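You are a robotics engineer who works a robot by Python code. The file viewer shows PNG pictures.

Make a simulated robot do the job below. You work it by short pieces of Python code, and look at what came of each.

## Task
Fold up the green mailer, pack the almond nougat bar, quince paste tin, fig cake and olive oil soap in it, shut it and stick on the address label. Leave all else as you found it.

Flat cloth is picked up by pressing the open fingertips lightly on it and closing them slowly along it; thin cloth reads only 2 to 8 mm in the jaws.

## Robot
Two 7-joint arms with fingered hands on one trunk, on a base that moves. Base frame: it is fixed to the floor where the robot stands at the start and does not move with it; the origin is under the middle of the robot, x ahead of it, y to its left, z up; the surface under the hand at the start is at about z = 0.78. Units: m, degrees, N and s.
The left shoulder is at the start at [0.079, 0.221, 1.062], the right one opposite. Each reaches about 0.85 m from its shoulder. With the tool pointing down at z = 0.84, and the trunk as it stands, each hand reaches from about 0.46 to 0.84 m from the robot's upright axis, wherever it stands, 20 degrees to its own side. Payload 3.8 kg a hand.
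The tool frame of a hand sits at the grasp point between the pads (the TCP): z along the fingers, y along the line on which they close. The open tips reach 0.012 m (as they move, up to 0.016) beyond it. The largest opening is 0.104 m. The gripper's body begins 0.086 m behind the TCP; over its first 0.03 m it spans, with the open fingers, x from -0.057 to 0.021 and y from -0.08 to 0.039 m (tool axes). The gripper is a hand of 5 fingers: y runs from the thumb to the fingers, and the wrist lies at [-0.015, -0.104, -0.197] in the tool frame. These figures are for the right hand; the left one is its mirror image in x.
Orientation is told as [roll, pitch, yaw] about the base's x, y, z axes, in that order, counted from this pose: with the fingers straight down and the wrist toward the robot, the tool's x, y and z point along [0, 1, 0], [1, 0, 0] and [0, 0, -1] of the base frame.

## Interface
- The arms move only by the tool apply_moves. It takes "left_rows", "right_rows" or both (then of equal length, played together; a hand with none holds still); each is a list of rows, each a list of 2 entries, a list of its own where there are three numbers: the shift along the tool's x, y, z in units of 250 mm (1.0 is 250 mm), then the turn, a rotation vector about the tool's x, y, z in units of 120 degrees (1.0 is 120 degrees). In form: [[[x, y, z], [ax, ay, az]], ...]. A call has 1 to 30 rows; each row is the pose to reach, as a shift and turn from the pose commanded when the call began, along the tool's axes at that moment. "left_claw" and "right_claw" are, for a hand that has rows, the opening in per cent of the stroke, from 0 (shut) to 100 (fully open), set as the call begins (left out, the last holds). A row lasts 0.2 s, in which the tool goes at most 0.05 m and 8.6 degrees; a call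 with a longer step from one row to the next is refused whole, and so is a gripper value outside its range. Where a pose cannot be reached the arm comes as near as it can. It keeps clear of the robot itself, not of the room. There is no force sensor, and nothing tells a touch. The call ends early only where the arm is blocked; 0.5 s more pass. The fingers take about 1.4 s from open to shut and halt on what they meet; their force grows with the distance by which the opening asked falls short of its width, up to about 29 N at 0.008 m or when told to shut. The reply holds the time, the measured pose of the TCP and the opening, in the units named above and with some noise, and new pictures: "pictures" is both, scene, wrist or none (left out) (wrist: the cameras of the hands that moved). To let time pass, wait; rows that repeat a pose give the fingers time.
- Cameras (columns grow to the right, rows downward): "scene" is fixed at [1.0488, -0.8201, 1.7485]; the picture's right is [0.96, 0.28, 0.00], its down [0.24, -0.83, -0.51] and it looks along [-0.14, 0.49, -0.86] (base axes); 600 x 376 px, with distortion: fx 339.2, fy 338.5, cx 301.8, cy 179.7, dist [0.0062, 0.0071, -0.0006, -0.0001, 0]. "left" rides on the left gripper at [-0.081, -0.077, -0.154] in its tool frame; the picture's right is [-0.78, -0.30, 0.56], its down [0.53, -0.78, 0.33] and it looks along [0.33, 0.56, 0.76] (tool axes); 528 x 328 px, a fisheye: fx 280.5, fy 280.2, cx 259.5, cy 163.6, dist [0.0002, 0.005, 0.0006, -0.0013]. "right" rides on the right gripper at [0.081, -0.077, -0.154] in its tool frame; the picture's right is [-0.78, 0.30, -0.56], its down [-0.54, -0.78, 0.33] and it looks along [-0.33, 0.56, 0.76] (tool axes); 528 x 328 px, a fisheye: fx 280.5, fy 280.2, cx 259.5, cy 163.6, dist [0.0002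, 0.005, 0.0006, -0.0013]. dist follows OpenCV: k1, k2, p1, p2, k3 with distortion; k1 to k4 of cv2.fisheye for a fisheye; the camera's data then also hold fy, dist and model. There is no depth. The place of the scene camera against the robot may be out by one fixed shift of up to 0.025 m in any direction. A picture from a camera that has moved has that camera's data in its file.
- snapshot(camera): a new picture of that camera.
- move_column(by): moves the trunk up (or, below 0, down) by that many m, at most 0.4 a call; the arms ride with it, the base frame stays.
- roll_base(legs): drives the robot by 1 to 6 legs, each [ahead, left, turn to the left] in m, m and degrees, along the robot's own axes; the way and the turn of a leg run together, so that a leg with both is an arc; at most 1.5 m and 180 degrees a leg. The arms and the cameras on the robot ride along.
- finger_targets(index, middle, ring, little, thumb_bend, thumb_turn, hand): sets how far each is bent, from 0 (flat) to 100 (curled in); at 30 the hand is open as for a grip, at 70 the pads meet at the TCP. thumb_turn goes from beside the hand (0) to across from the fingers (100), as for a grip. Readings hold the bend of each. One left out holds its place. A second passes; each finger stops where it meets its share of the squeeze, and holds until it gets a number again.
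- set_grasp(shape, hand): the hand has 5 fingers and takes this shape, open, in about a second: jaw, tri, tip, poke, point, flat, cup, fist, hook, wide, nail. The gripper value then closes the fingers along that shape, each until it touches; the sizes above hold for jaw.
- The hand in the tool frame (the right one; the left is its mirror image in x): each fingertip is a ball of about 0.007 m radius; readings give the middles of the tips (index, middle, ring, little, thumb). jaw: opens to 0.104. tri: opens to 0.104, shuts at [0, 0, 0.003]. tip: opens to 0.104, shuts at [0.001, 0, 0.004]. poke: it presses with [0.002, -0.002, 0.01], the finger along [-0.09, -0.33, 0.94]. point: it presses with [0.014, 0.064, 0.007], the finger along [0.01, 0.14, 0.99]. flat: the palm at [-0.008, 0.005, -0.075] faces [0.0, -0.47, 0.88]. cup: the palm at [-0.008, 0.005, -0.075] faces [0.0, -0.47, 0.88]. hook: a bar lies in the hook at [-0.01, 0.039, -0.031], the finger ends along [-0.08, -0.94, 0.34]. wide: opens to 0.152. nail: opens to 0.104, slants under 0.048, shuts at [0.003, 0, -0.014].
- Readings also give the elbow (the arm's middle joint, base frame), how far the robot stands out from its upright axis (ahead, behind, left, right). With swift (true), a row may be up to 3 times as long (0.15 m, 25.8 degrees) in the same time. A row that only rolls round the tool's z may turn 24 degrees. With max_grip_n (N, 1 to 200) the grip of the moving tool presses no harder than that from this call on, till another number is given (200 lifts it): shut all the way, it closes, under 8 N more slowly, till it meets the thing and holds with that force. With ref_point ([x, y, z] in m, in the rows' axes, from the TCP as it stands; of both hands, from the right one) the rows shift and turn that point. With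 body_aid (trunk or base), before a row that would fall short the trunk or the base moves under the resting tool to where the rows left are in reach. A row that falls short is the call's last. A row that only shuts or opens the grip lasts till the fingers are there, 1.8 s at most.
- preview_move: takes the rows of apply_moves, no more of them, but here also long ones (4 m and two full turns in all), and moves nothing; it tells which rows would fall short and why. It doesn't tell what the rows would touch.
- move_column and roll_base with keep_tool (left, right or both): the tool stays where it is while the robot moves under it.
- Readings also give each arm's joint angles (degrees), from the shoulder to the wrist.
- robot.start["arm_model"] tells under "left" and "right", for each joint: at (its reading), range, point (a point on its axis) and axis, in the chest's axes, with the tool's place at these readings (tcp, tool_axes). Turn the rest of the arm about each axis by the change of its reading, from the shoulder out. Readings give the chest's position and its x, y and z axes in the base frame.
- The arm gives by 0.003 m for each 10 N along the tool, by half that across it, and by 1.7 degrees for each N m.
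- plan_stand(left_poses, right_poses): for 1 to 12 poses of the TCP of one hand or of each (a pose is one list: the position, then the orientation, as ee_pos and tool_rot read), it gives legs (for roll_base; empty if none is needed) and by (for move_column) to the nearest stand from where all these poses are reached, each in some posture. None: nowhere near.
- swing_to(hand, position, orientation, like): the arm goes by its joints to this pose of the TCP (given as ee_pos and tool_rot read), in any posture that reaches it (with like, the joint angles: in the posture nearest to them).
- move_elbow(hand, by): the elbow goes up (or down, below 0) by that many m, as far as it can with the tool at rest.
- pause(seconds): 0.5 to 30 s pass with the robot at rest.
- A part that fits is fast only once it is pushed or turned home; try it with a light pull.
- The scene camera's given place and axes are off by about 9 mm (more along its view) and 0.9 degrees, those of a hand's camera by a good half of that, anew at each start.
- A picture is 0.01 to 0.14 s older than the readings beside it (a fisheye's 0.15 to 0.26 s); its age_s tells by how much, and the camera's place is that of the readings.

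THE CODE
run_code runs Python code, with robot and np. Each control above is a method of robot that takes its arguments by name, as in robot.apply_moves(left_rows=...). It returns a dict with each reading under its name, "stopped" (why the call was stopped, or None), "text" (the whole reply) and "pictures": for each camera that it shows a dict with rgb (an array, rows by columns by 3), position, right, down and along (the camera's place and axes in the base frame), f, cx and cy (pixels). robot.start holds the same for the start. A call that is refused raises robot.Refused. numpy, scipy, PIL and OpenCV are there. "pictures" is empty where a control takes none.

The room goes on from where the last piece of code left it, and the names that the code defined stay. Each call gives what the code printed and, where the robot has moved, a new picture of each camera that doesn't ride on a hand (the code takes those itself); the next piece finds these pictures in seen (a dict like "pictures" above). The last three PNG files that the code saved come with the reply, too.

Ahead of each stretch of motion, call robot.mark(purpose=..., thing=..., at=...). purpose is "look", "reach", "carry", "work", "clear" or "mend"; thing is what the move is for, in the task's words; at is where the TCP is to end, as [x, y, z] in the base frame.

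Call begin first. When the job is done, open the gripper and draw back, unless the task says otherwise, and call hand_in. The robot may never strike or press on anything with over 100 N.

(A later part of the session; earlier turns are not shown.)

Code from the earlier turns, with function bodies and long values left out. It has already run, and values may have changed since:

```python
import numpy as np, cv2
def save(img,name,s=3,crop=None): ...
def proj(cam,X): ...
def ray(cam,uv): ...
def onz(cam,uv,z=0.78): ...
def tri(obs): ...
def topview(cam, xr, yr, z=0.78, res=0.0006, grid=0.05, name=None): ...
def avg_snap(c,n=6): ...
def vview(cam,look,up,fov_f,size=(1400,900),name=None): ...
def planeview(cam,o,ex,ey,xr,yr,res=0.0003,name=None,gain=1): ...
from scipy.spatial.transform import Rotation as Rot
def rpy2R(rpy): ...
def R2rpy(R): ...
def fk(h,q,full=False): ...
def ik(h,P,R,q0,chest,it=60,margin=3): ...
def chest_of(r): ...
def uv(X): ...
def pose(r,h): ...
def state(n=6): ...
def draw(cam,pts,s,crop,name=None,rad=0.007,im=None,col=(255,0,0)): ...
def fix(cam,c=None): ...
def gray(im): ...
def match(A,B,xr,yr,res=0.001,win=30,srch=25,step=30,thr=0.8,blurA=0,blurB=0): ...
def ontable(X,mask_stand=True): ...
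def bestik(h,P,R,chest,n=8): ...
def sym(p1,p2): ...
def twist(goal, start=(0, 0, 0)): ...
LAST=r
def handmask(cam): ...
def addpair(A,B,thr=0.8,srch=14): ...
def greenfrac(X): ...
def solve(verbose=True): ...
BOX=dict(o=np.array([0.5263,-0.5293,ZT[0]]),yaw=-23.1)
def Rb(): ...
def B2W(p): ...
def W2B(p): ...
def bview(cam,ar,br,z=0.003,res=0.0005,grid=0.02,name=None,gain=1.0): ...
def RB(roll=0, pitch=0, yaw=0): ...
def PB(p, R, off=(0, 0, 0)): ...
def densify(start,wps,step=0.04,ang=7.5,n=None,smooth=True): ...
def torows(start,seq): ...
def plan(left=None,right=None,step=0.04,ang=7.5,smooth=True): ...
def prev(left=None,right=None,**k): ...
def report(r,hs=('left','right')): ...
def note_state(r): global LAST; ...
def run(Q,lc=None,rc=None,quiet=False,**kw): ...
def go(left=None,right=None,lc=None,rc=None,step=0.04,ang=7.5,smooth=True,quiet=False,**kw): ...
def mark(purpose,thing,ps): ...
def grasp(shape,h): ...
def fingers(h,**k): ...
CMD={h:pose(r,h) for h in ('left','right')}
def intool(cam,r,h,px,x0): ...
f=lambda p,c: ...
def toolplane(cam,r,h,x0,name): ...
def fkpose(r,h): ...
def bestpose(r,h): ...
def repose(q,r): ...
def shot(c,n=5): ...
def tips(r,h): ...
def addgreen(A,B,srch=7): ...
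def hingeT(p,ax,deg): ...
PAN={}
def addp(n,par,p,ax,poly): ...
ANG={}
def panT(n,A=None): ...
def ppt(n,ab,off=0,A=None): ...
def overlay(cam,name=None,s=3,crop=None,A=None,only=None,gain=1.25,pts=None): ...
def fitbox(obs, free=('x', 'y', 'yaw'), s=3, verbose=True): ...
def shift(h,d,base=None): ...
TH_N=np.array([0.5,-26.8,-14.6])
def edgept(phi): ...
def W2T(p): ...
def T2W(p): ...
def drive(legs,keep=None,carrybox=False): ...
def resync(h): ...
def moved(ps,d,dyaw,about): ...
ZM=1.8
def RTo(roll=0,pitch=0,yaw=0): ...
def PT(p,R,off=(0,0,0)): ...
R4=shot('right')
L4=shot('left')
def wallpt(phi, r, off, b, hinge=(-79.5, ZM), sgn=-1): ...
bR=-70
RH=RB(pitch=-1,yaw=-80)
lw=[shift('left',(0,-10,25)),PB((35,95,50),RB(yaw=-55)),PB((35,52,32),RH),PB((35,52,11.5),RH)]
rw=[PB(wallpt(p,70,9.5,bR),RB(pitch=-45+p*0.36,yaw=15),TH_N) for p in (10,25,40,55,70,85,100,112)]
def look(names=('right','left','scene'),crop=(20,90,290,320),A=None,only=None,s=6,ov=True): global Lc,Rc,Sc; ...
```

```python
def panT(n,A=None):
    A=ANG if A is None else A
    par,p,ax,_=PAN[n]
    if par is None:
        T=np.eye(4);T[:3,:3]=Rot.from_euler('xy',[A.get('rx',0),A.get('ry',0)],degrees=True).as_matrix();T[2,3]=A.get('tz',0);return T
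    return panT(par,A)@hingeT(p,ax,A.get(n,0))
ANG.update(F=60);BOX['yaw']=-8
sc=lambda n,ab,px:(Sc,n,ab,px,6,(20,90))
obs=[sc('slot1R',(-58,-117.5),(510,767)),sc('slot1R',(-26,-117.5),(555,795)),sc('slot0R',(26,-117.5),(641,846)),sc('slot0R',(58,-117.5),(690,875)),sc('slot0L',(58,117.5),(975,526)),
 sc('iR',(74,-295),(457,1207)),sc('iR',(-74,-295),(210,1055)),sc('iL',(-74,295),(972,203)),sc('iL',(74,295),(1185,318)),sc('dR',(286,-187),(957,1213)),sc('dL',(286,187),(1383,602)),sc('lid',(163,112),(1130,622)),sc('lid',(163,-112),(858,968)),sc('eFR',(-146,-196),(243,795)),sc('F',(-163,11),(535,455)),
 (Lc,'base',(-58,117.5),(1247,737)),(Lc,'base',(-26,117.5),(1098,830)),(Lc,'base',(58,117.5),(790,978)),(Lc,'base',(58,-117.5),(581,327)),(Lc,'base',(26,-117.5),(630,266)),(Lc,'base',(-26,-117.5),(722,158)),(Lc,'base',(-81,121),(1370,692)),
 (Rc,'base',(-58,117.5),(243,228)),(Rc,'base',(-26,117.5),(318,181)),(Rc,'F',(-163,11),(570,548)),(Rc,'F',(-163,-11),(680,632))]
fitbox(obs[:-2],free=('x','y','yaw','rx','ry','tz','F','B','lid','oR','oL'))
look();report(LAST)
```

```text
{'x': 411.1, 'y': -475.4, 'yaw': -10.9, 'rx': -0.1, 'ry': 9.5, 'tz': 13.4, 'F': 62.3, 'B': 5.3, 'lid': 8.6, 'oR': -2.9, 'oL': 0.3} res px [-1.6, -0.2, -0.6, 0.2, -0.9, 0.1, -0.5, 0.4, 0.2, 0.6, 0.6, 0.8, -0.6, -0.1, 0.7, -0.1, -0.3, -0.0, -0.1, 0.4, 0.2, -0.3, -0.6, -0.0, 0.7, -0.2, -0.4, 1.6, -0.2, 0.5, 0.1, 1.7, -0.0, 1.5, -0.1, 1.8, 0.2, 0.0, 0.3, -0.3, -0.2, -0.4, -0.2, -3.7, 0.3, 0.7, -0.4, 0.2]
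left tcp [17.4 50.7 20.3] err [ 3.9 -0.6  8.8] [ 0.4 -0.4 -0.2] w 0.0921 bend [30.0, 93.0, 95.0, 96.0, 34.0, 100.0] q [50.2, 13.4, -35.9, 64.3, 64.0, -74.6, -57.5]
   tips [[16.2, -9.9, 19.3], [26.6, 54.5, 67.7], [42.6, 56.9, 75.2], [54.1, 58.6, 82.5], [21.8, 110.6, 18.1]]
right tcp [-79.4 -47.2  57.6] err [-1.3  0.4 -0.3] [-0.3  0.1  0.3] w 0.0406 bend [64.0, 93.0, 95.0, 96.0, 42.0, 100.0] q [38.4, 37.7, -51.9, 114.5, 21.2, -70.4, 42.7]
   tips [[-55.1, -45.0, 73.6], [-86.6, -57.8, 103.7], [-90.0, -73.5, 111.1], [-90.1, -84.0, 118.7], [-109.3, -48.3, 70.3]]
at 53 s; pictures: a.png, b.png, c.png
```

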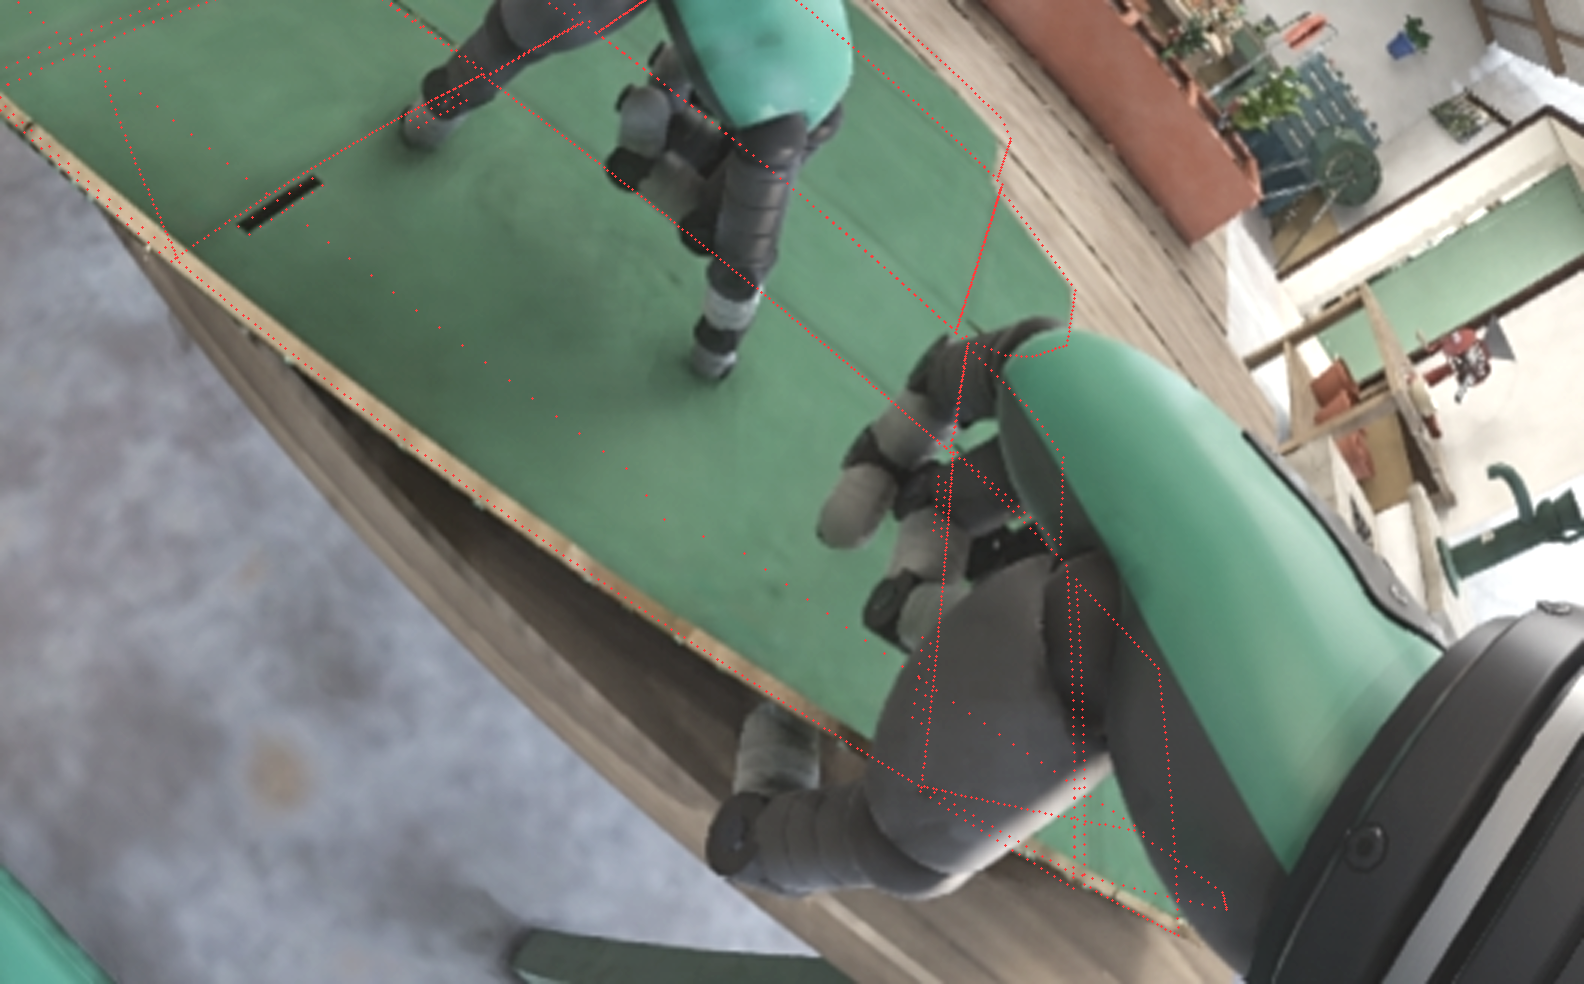

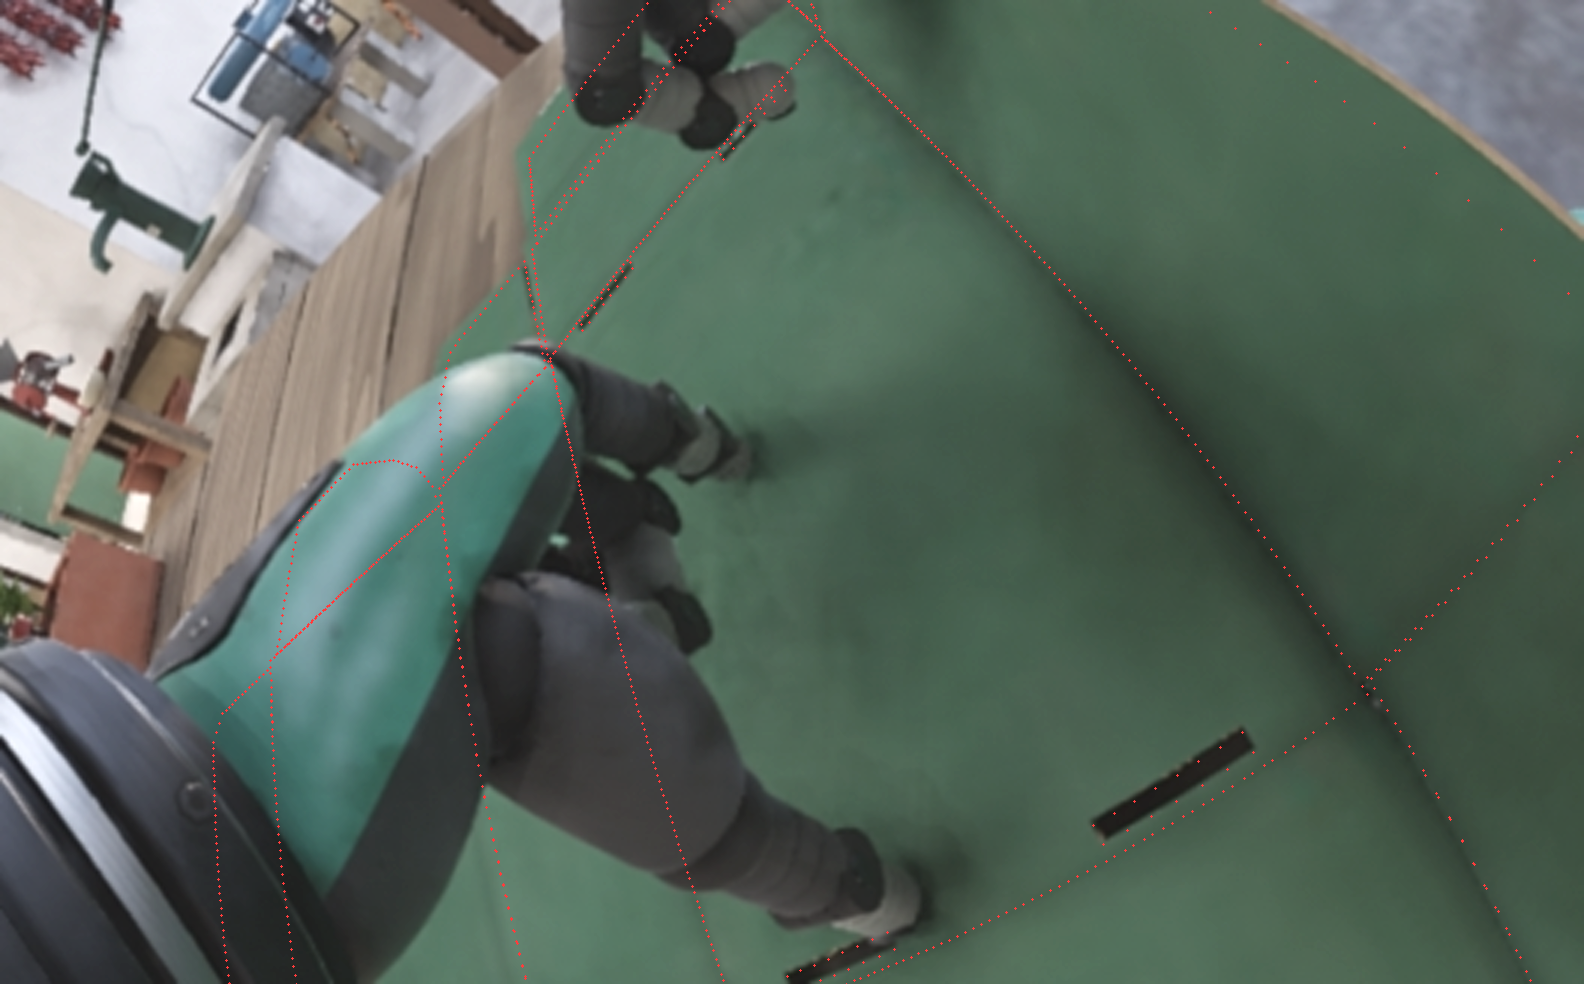

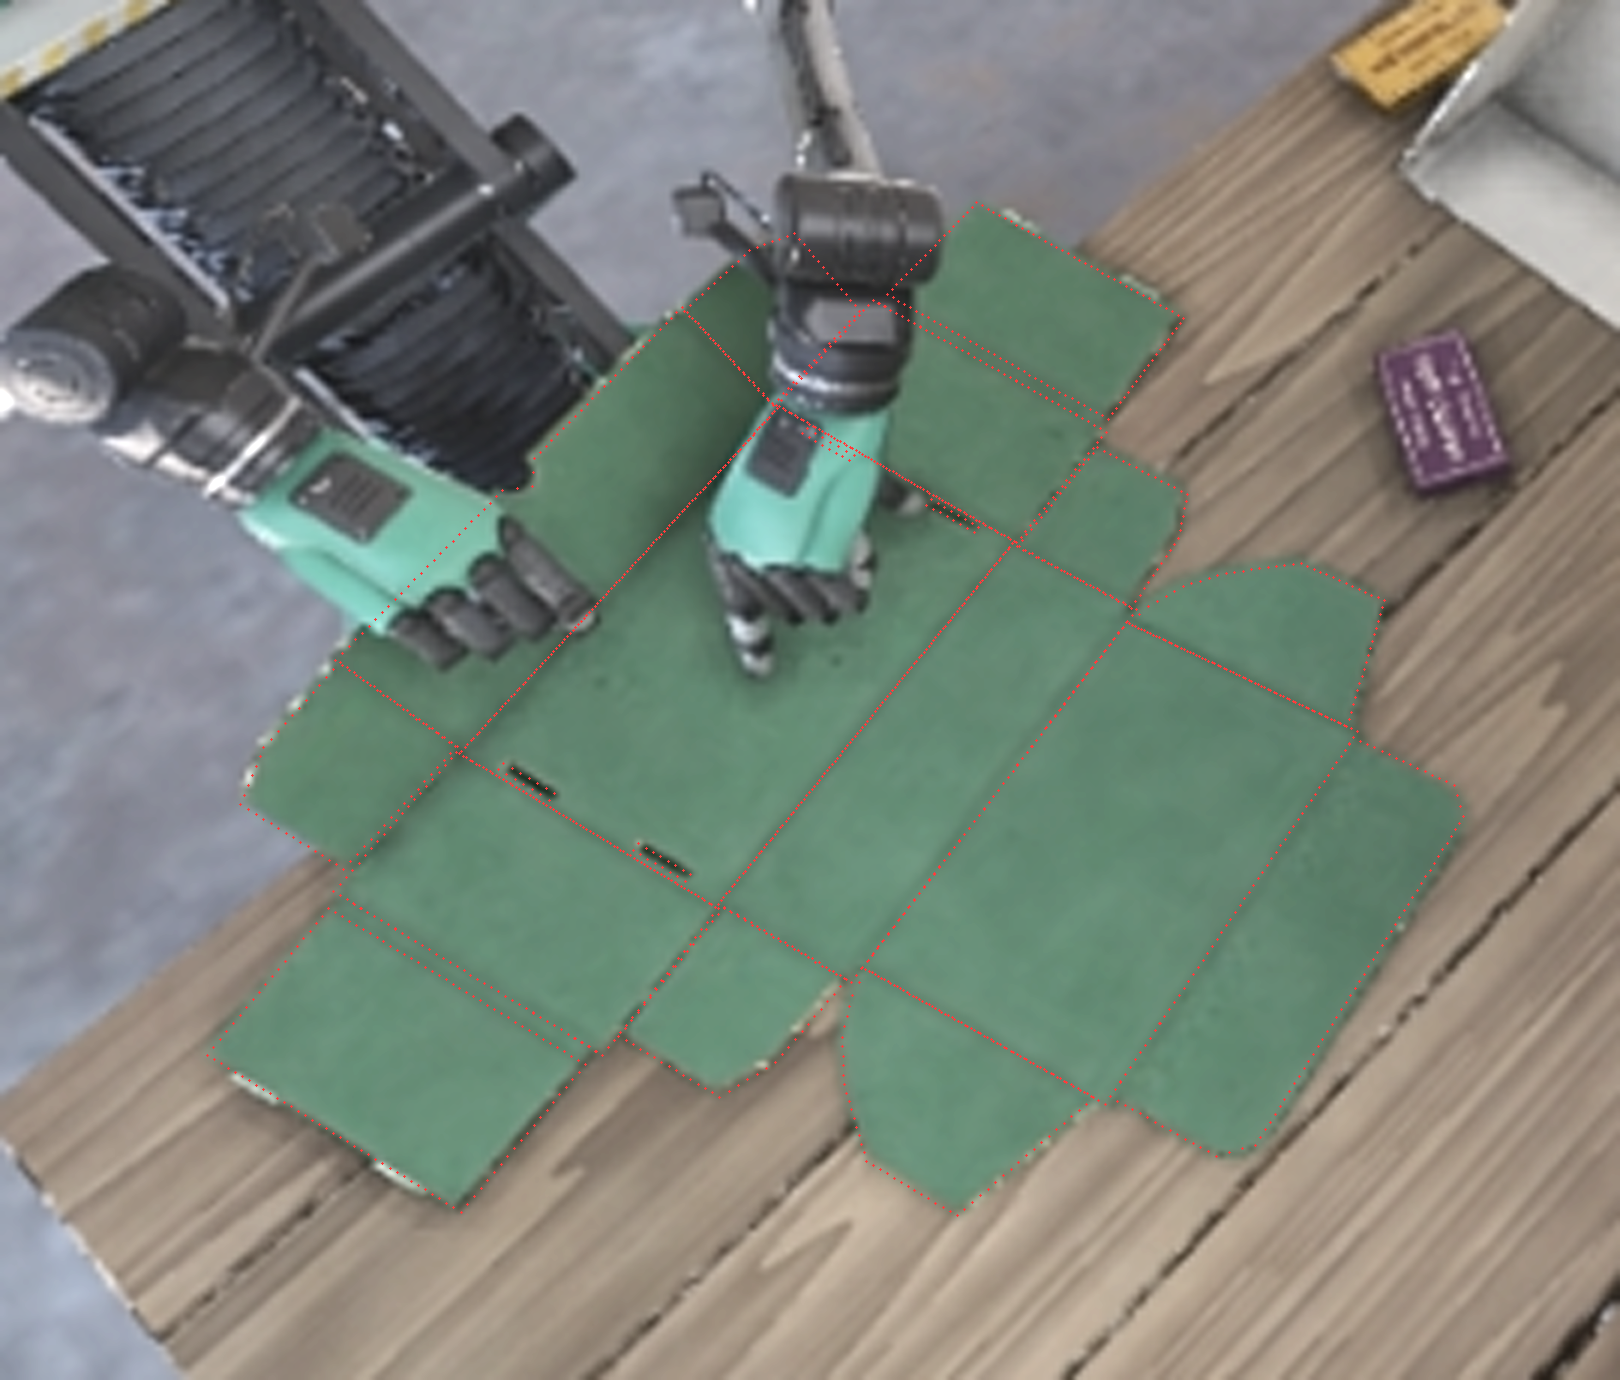

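```python
rw=[PB((-135,-48,68),RB(pitch=-15,yaw=3),TH_N),PB((-172,-48,66),RB(pitch=-28,yaw=3),TH_N)]
mark('mend','green mailer',rw[-1])
go(None,rw,step=0.015);report(LAST,['left'])
ANG.update(rx=0,ry=0,tz=0,B=0,lid=0,oR=0,oL=0,F=40)
look()
```

```text
MSG ["right joints allow a turn about the tool's z of: [120.0, -300.0]"]
right tcp [-139.9  -45.3   65.7] err [1.6 1.6 0. ] [ 0.  -0.2 -0.1] w 0.0388 bend [64.0, 93.0, 95.0, 96.0, 44.0, 100.0] q [15.3, 50.5, -51.0, 131.9, -18.9, -53.2, 65.5]
   tips [[-124.1, -44.2, 91.2], [-165.0, -57.1, 105.8], [-171.2, -73.0, 110.6], [-174.4, -83.6, 117.2], [-171.8, -44.9, 66.1]]
left tcp [14.9 51.9 15.3] err [1.3 0.6 3.8] [ 0.2  0.1 -0.1] w 0.0998 bend [30.0, 93.0, 95.0, 96.0, 32.0, 100.0] q [49.6, 13.4, -36.0, 64.2, 64.2, -74.3, -57.6]
   tips [[11.3, -6.5, 13.5], [23.9, 55.3, 62.2], [40.0, 57.8, 69.6], [51.6, 59.4, 76.8], [15.0, 109.5, 11.9]]
at 55 s; pictures: scene, a.png, b.png, c.png
```

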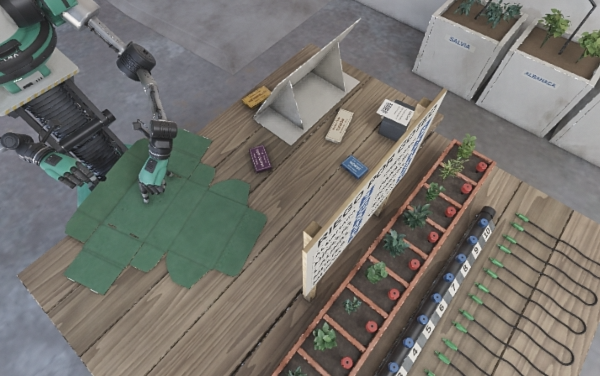

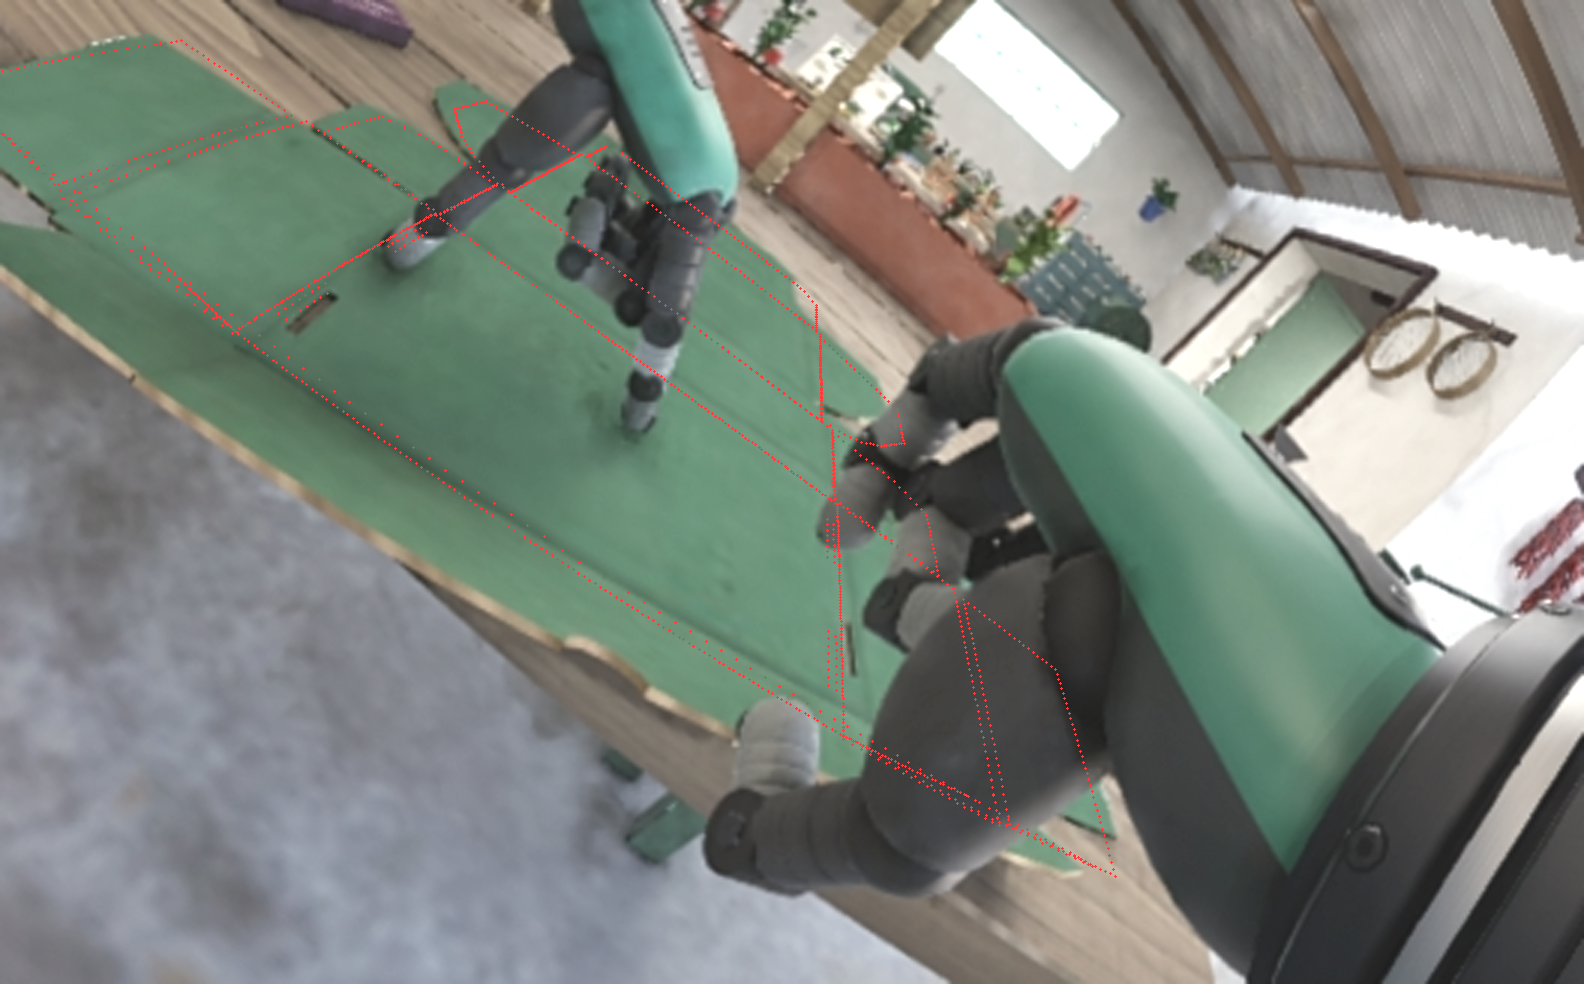

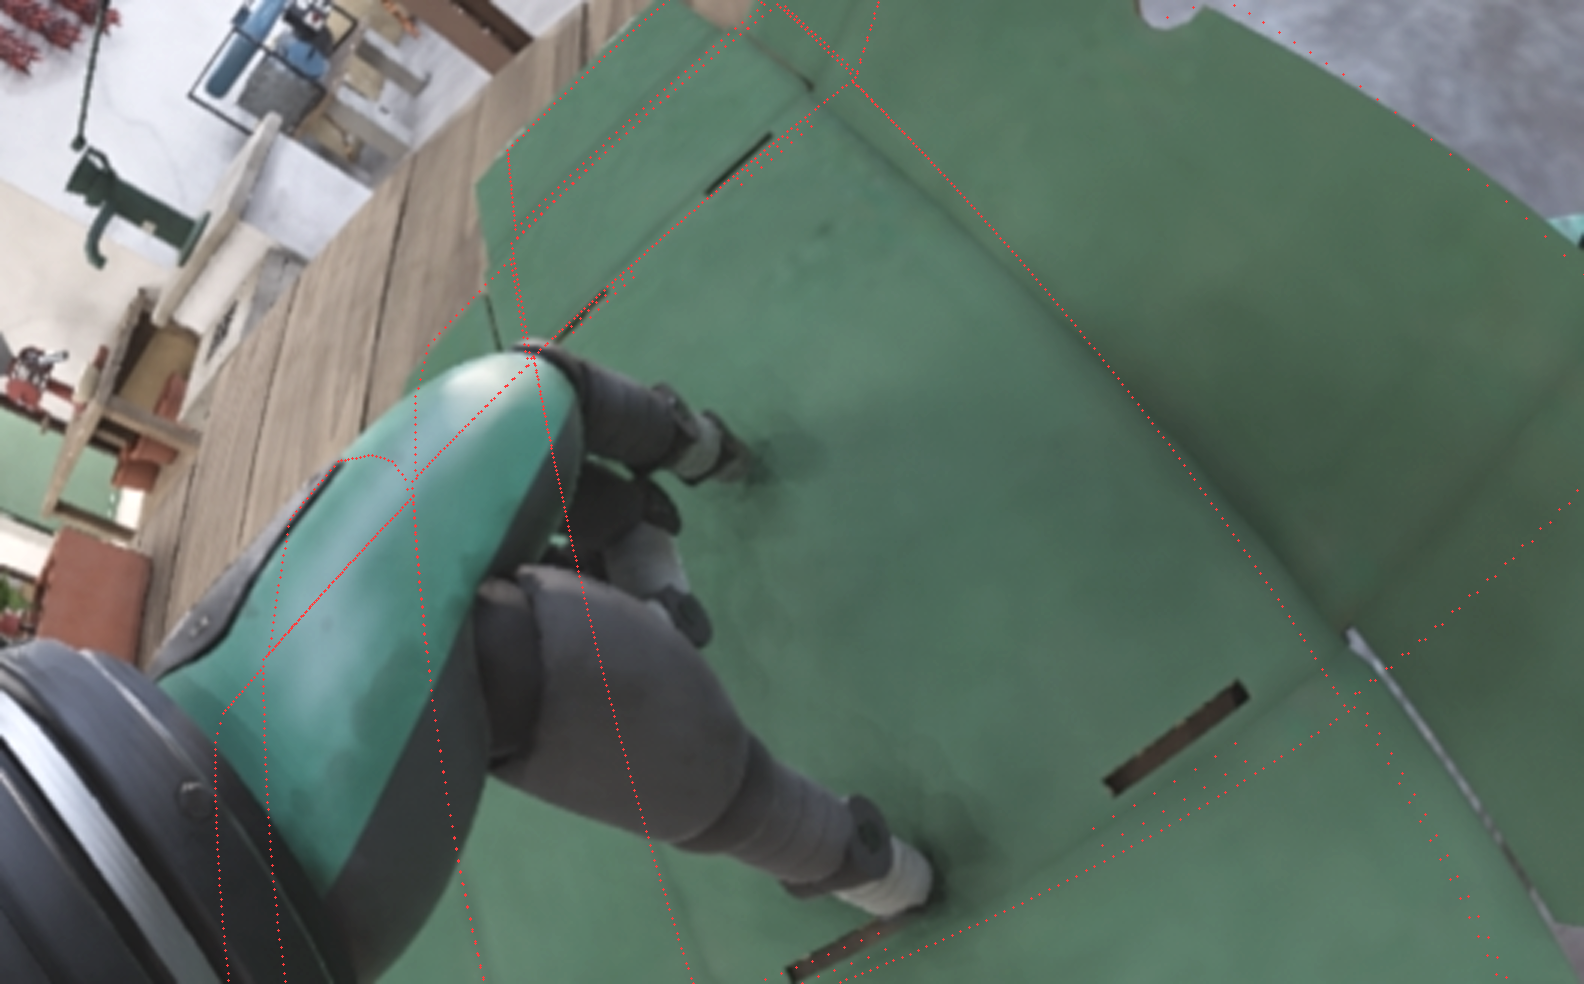

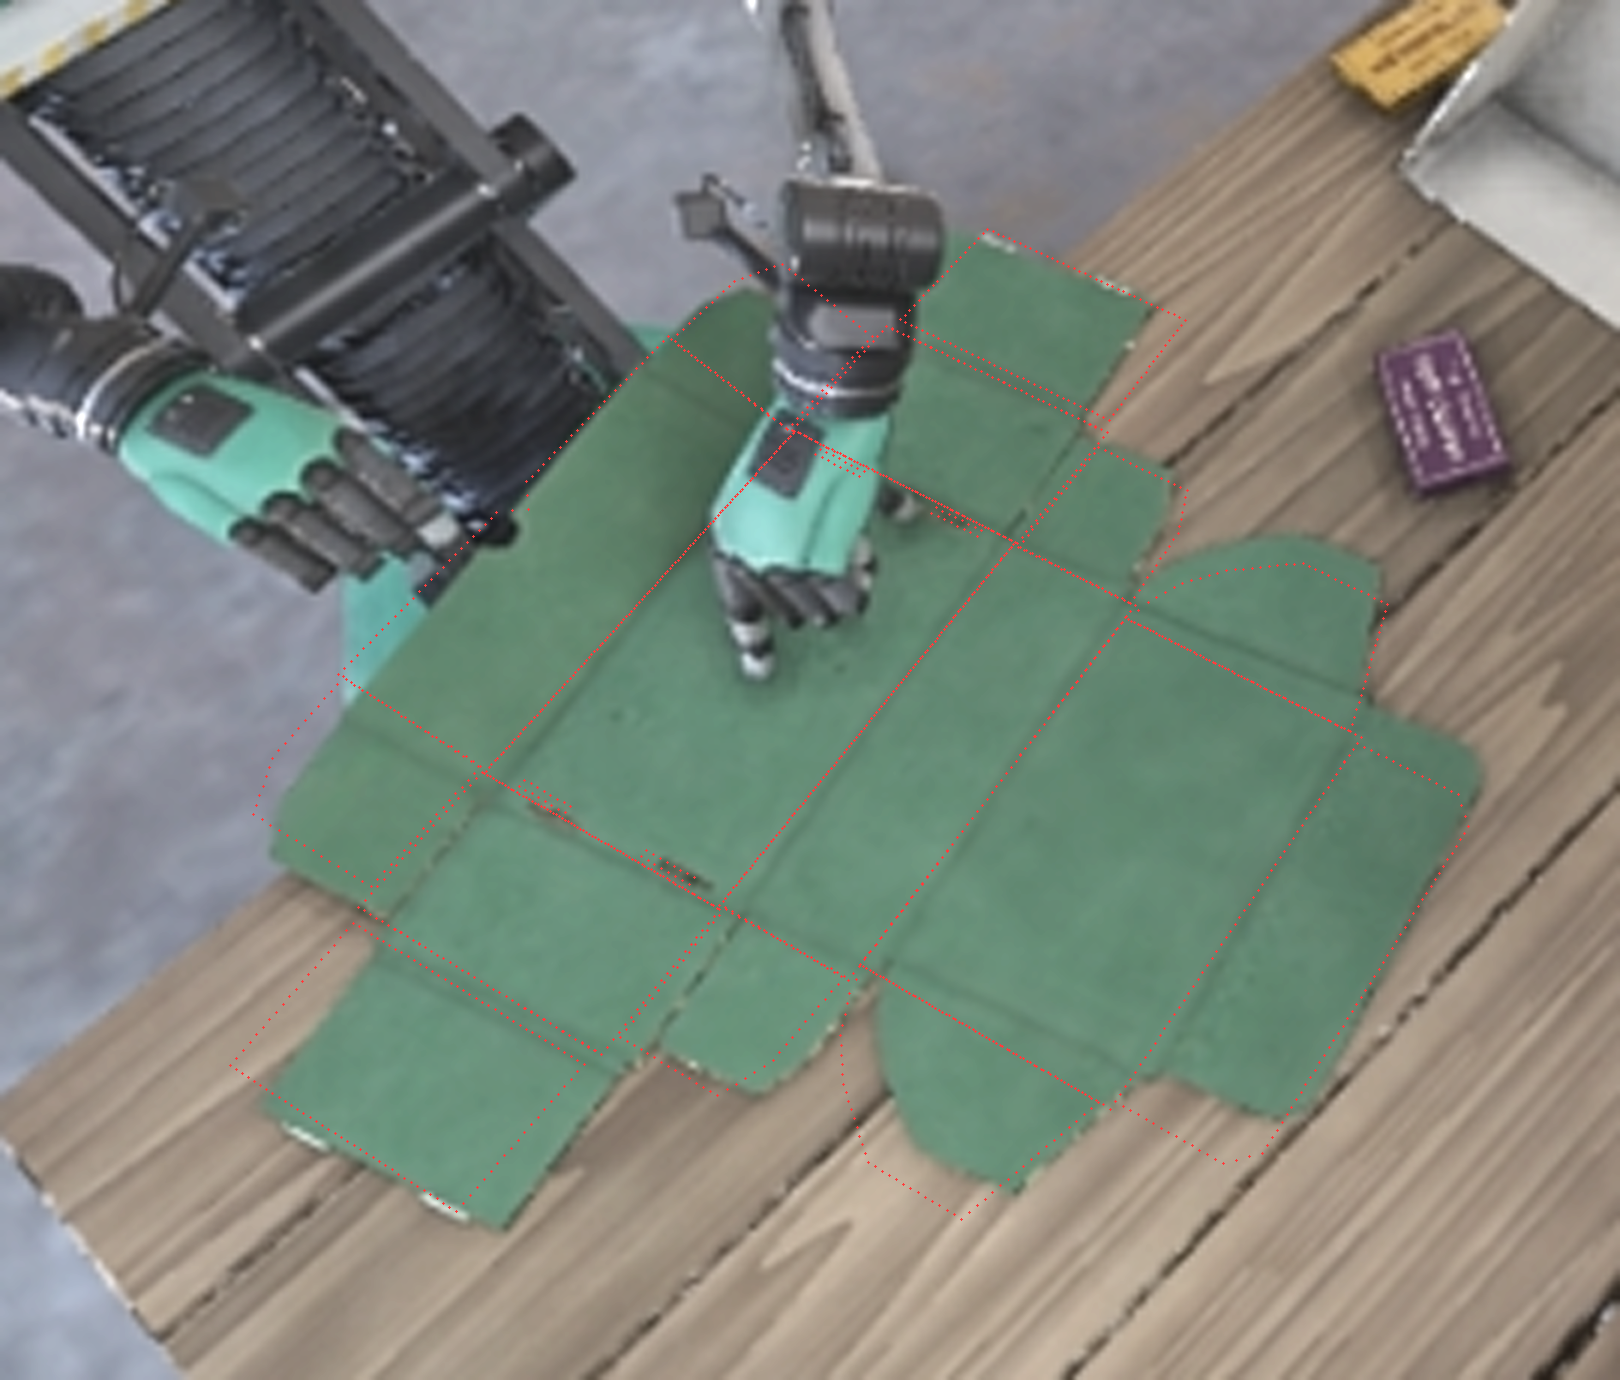

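```python
obs=[sc('slot0R',(26,-117.5),(661,860)),sc('slot0R',(58,-117.5),(712,886)),
 sc('iR',(74,-295),(500,1228)),sc('iR',(-74,-295),(258,1102)),sc('iL',(74,295),(1150,308)),sc('dR',(286,-187),(1020,1195)),sc('dL',(286,187),(1382,568)),sc('lid',(163,112),(1132,600)),sc('eFR',(-146,-196),(268,852)),sc('F',(-163,11),(512,517)),
 (Lc,'base',(-58,117.5),(1243,688)),(Lc,'base',(-26,117.5),(1108,790)),(Lc,'base',(58,117.5),(790,975)),(Lc,'base',(26,-117.5),(606,292)),(Lc,'base',(-26,-117.5),(707,193)),(Lc,'base',(-58,-117.5),(771,135)),(Lc,'base',(-81,120),(1351,632)),(Lc,'F',(-163,11),(1205,5)),
 (Rc,'base',(-58,117.5),(290,330)),(Rc,'base',(-26,117.5),(335,296)),(Rc,'F',(-163,11),(563,640)),(Rc,'F',(-163,-11),(645,688)),(Rc,'F',(-163,121),(133,376))]
fitbox(obs,free=('x','y','yaw','F','B','lid'));print(W2T(BOX['o']))
```

```text
{'x': 413.4, 'y': -480.0, 'yaw': -6.3, 'F': 27.1, 'B': -1.2, 'lid': 2.7} res px [-0.2, 1.1, -0.2, 0.6, 0.4, 0.8, -0.6, 0.9, 1.3, -0.4, -0.8, 0.5, 0.5, 0.1, -1.0, 0.4, -1.1, 0.9, -0.7, -0.6, 0.4, 2.4, 0.8, 0.9, 0.0, 1.3, 0.5, 0.3, 0.4, 0.9, 0.9, 0.3, -2.3, -0.8, 1.7, -0.2, 0.9, 2.5, -0.4, 1.8, -0.1, 0.4, 0.3, -0.8, 2.1, 0.5]
[-123.21893314    1.03745598    0.        ]
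at 55 s; pictures: none, as the robot has not moved
```

```python
ANG.update(B=0,lid=0)
CMD['left']=shift('left',(1,0.4,1.0));resync('right')
bR=-85
RH=RB(pitch=0,yaw=-88)
lw=[shift('left',(-2,-5,18)),PB((2,17,30),RH)]
rw=[PB((-185,-70,50),RB(pitch=-32,yaw=0),TH_N),PB((-178,bR,24),RB(pitch=-35,yaw=0),TH_N),PB(wallpt(27,70,13,bR),RB(pitch=-35,yaw=0),TH_N)]
r=prev(lw,rw)
if 'every row is in reach' in r['text']:
    mark('mend','green mailer',rw[-1])
    go(lw,rw,step=0.025)
    grasp('jaw','left')
    go([PB((2,17,6.5),RH)],None,step=0.012)
    rw=[PB(wallpt(p,70,8.5,bR),RB(pitch=-35+(p-27)*0.33,yaw=0),TH_N) for p in (40,55,70,85,100,115,128)]
    prev(None,rw);look(['left','right'])
```

```text
3 rows: every row is in reach
left fingertips at the last pose, as now bent (base frame): [[0.411, -0.521, 0.808], [0.426, -0.46, 0.857], [0.442, -0.459, 0.865], [0.453, -0.459, 0.872], [0.42, -0.406, 0.808]]
right fingertips at the last pose, as now bent (base frame): [[0.301, -0.553, 0.832], [0.256, -0.558, 0.841], [0.247, -0.573, 0.846], [0.241, -0.583, 0.851], [0.256, -0.547, 0.802]]
MSG ["left joints allow a turn about the tool's z of: [40.0, -140.0]", "right joints allow a turn about the tool's z of: [130.0, -300.0]"]
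left tcp [ 2.2 16.8 33. ] err [ 0.2 -0.2  3. ] [0.1 0.2 0. ] w 0.104 bend [30.0, 93.0, 95.0, 96.0, 30.0, 97.0] q [49.2, 10.8, -38.0, 69.6, 56.7, -71.8, -42.3]
   tips [[2.6, -41.7, 30.6], [11.3, 20.1, 80.1], [27.2, 23.5, 87.6], [38.7, 25.8, 94.7], [-0.6, 75.5, 31.5]]
right tcp [-117.4  -85.8   29.2] err [ 0.  -0.3  3.8] [ 0.1  0.5 -0.1] w 0.0388 bend [64.0, 93.0, 95.0, 96.0, 44.0, 100.0] q [11.1, 52.8, -46.0, 119.4, -32.0, -34.7, 78.6]
   tips [[-104.7, -85.2, 55.5], [-147.6, -95.9, 65.4], [-155.1, -111.4, 69.5], [-159.6, -121.9, 75.6], [-149.3, -83.4, 25.3]]
left jaw [33.0, 32.0, 36.0, 39.0, 30.0, 97.0] [[-4.8, 54.1, 4.5], [11.0, 56.1, 3.7], [28.4, 52.2, 0.6], [43.9, 48.7, -15.3], [0.0, -58.7, 1.4]] 0.1019
MSG ["left joints allow a turn about the tool's z of: [40.0, -130.0]"]
left tcp [ 3.1 16.7 13.9] err [ 1.1 -0.3  7.4] [-1.1 -0.1  0. ] w 0.1014 bend [33.0, 31.0, 30.0, 31.0, 33.0, 97.0] q [47.9, 10.4, -37.8, 67.3, 57.2, -68.9, -45.2]
   tips [[1.1, -37.1, 10.6], [17.2, -40.2, 12.0], [33.8, -41.2, 14.3], [48.4, -37.8, 34.8], [1.8, 75.6, 11.1]]
5 rows: every row is in reach
right fingertips at the last pose, as now bent (base frame): [[0.414, -0.565, 0.842], [0.382, -0.572, 0.874], [0.377, -0.587, 0.882], [0.374, -0.598, 0.889], [0.361, -0.558, 0.842]]
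at 58 s; pictures: scene, a.png, b.png
```

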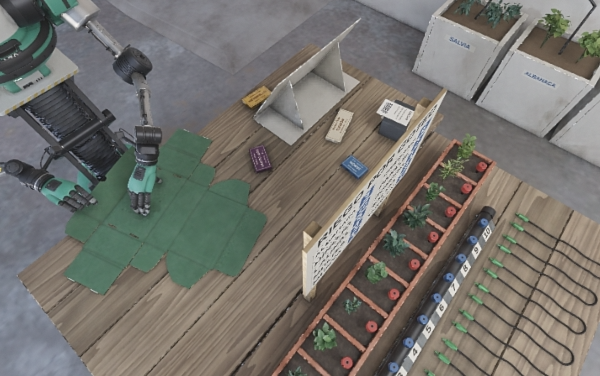

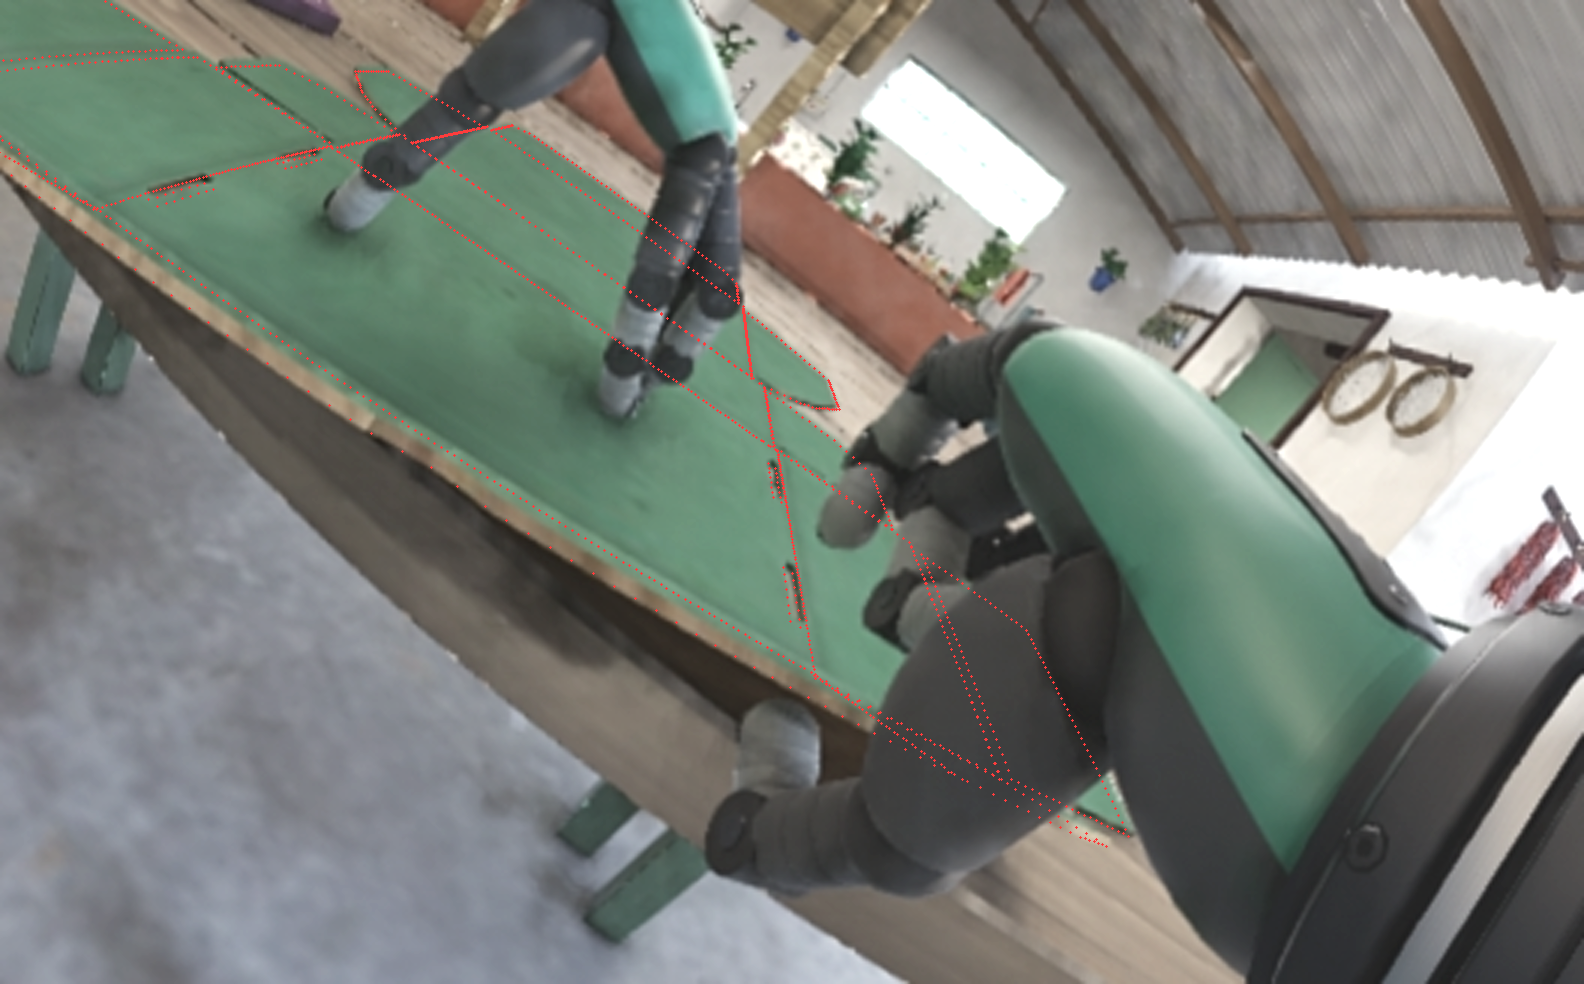

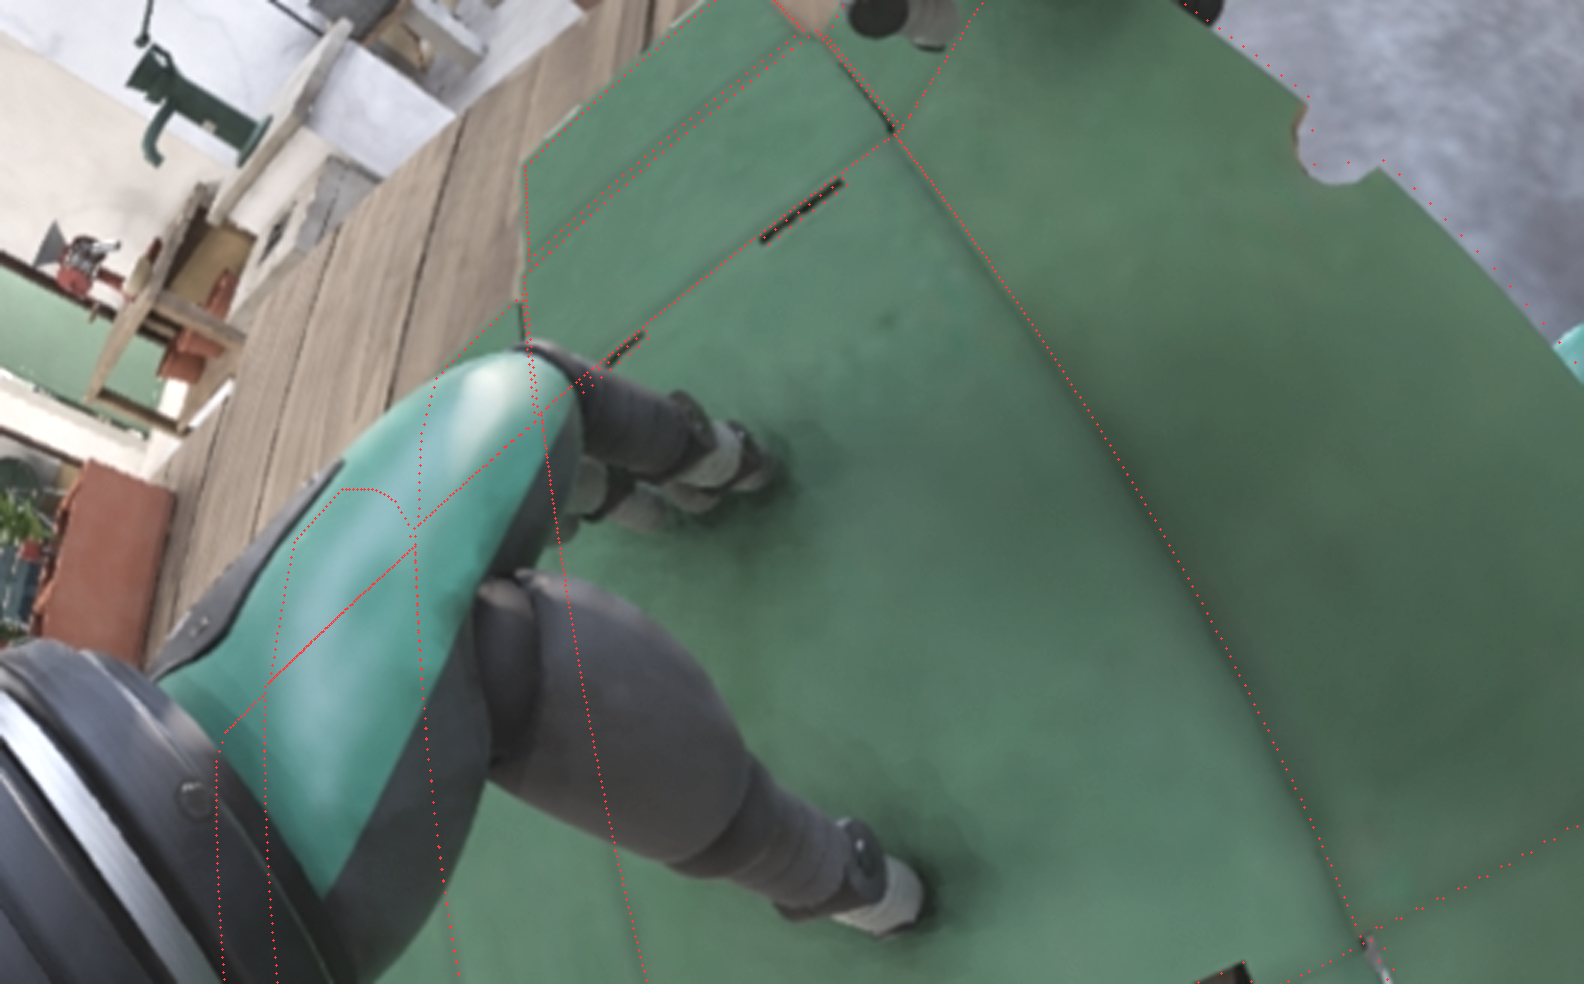

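```python
resync('right');CMD['left']=shift('left',(0,0,3))
mark('work','green mailer',rw[-1])
go([shift('left',(0,0,-4.5))],None)
go(None,rw,step=0.016,ang=6);report(LAST,['left'])
ANG['F']=125;look()
```

```text
MSG ["left joints allow a turn about the tool's z of: [40.0, -130.0]"]
left tcp [ 3.7 16.6 13.9] err [ 1.7 -0.4  8.9] [-1.7 -0.6  0.1] w 0.1009 bend [30.0, 31.0, 30.0, 31.0, 29.0, 97.0] q [47.5, 10.5, -37.6, 67.5, 57.3, -68.3, -45.5]
   tips [[-0.0, -42.3, 11.5], [18.3, -39.6, 10.7], [34.2, -41.3, 14.5], [48.8, -37.6, 35.1], [2.6, 77.6, 10.6]]
MSG ["right joints allow a turn about the tool's z of: [130.0, -100.0]"]
right tcp [-17.7 -86.8  46.6] err [-1.8 -1.3 -1.8] [-0.2 -0.3  0.3] w 0.0403 bend [64.0, 93.0, 95.0, 96.0, 43.0, 100.0] q [53.7, 36.6, -60.1, 94.3, 35.5, -60.4, 35.7]
   tips [[8.8, -84.5, 62.0], [-21.9, -95.4, 93.5], [-26.0, -110.9, 101.1], [-26.4, -121.3, 108.7], [-46.3, -83.0, 60.6]]
left tcp [ 4.  15.3 12.7] err [ 2.  -1.7  7.7] [-1.4 -0.6  0.2] w 0.0945 bend [30.0, 28.0, 30.0, 31.0, 36.0, 97.0] q [47.7, 10.3, -37.8, 67.3, 57.0, -68.4, -45.3]
   tips [[-0.0, -43.7, 10.3], [17.8, -47.0, 12.0], [34.2, -42.7, 13.4], [48.7, -39.2, 34.0], [2.5, 76.2, 10.2]]
at 69 s; pictures: scene, a.png, b.png, c.png
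```

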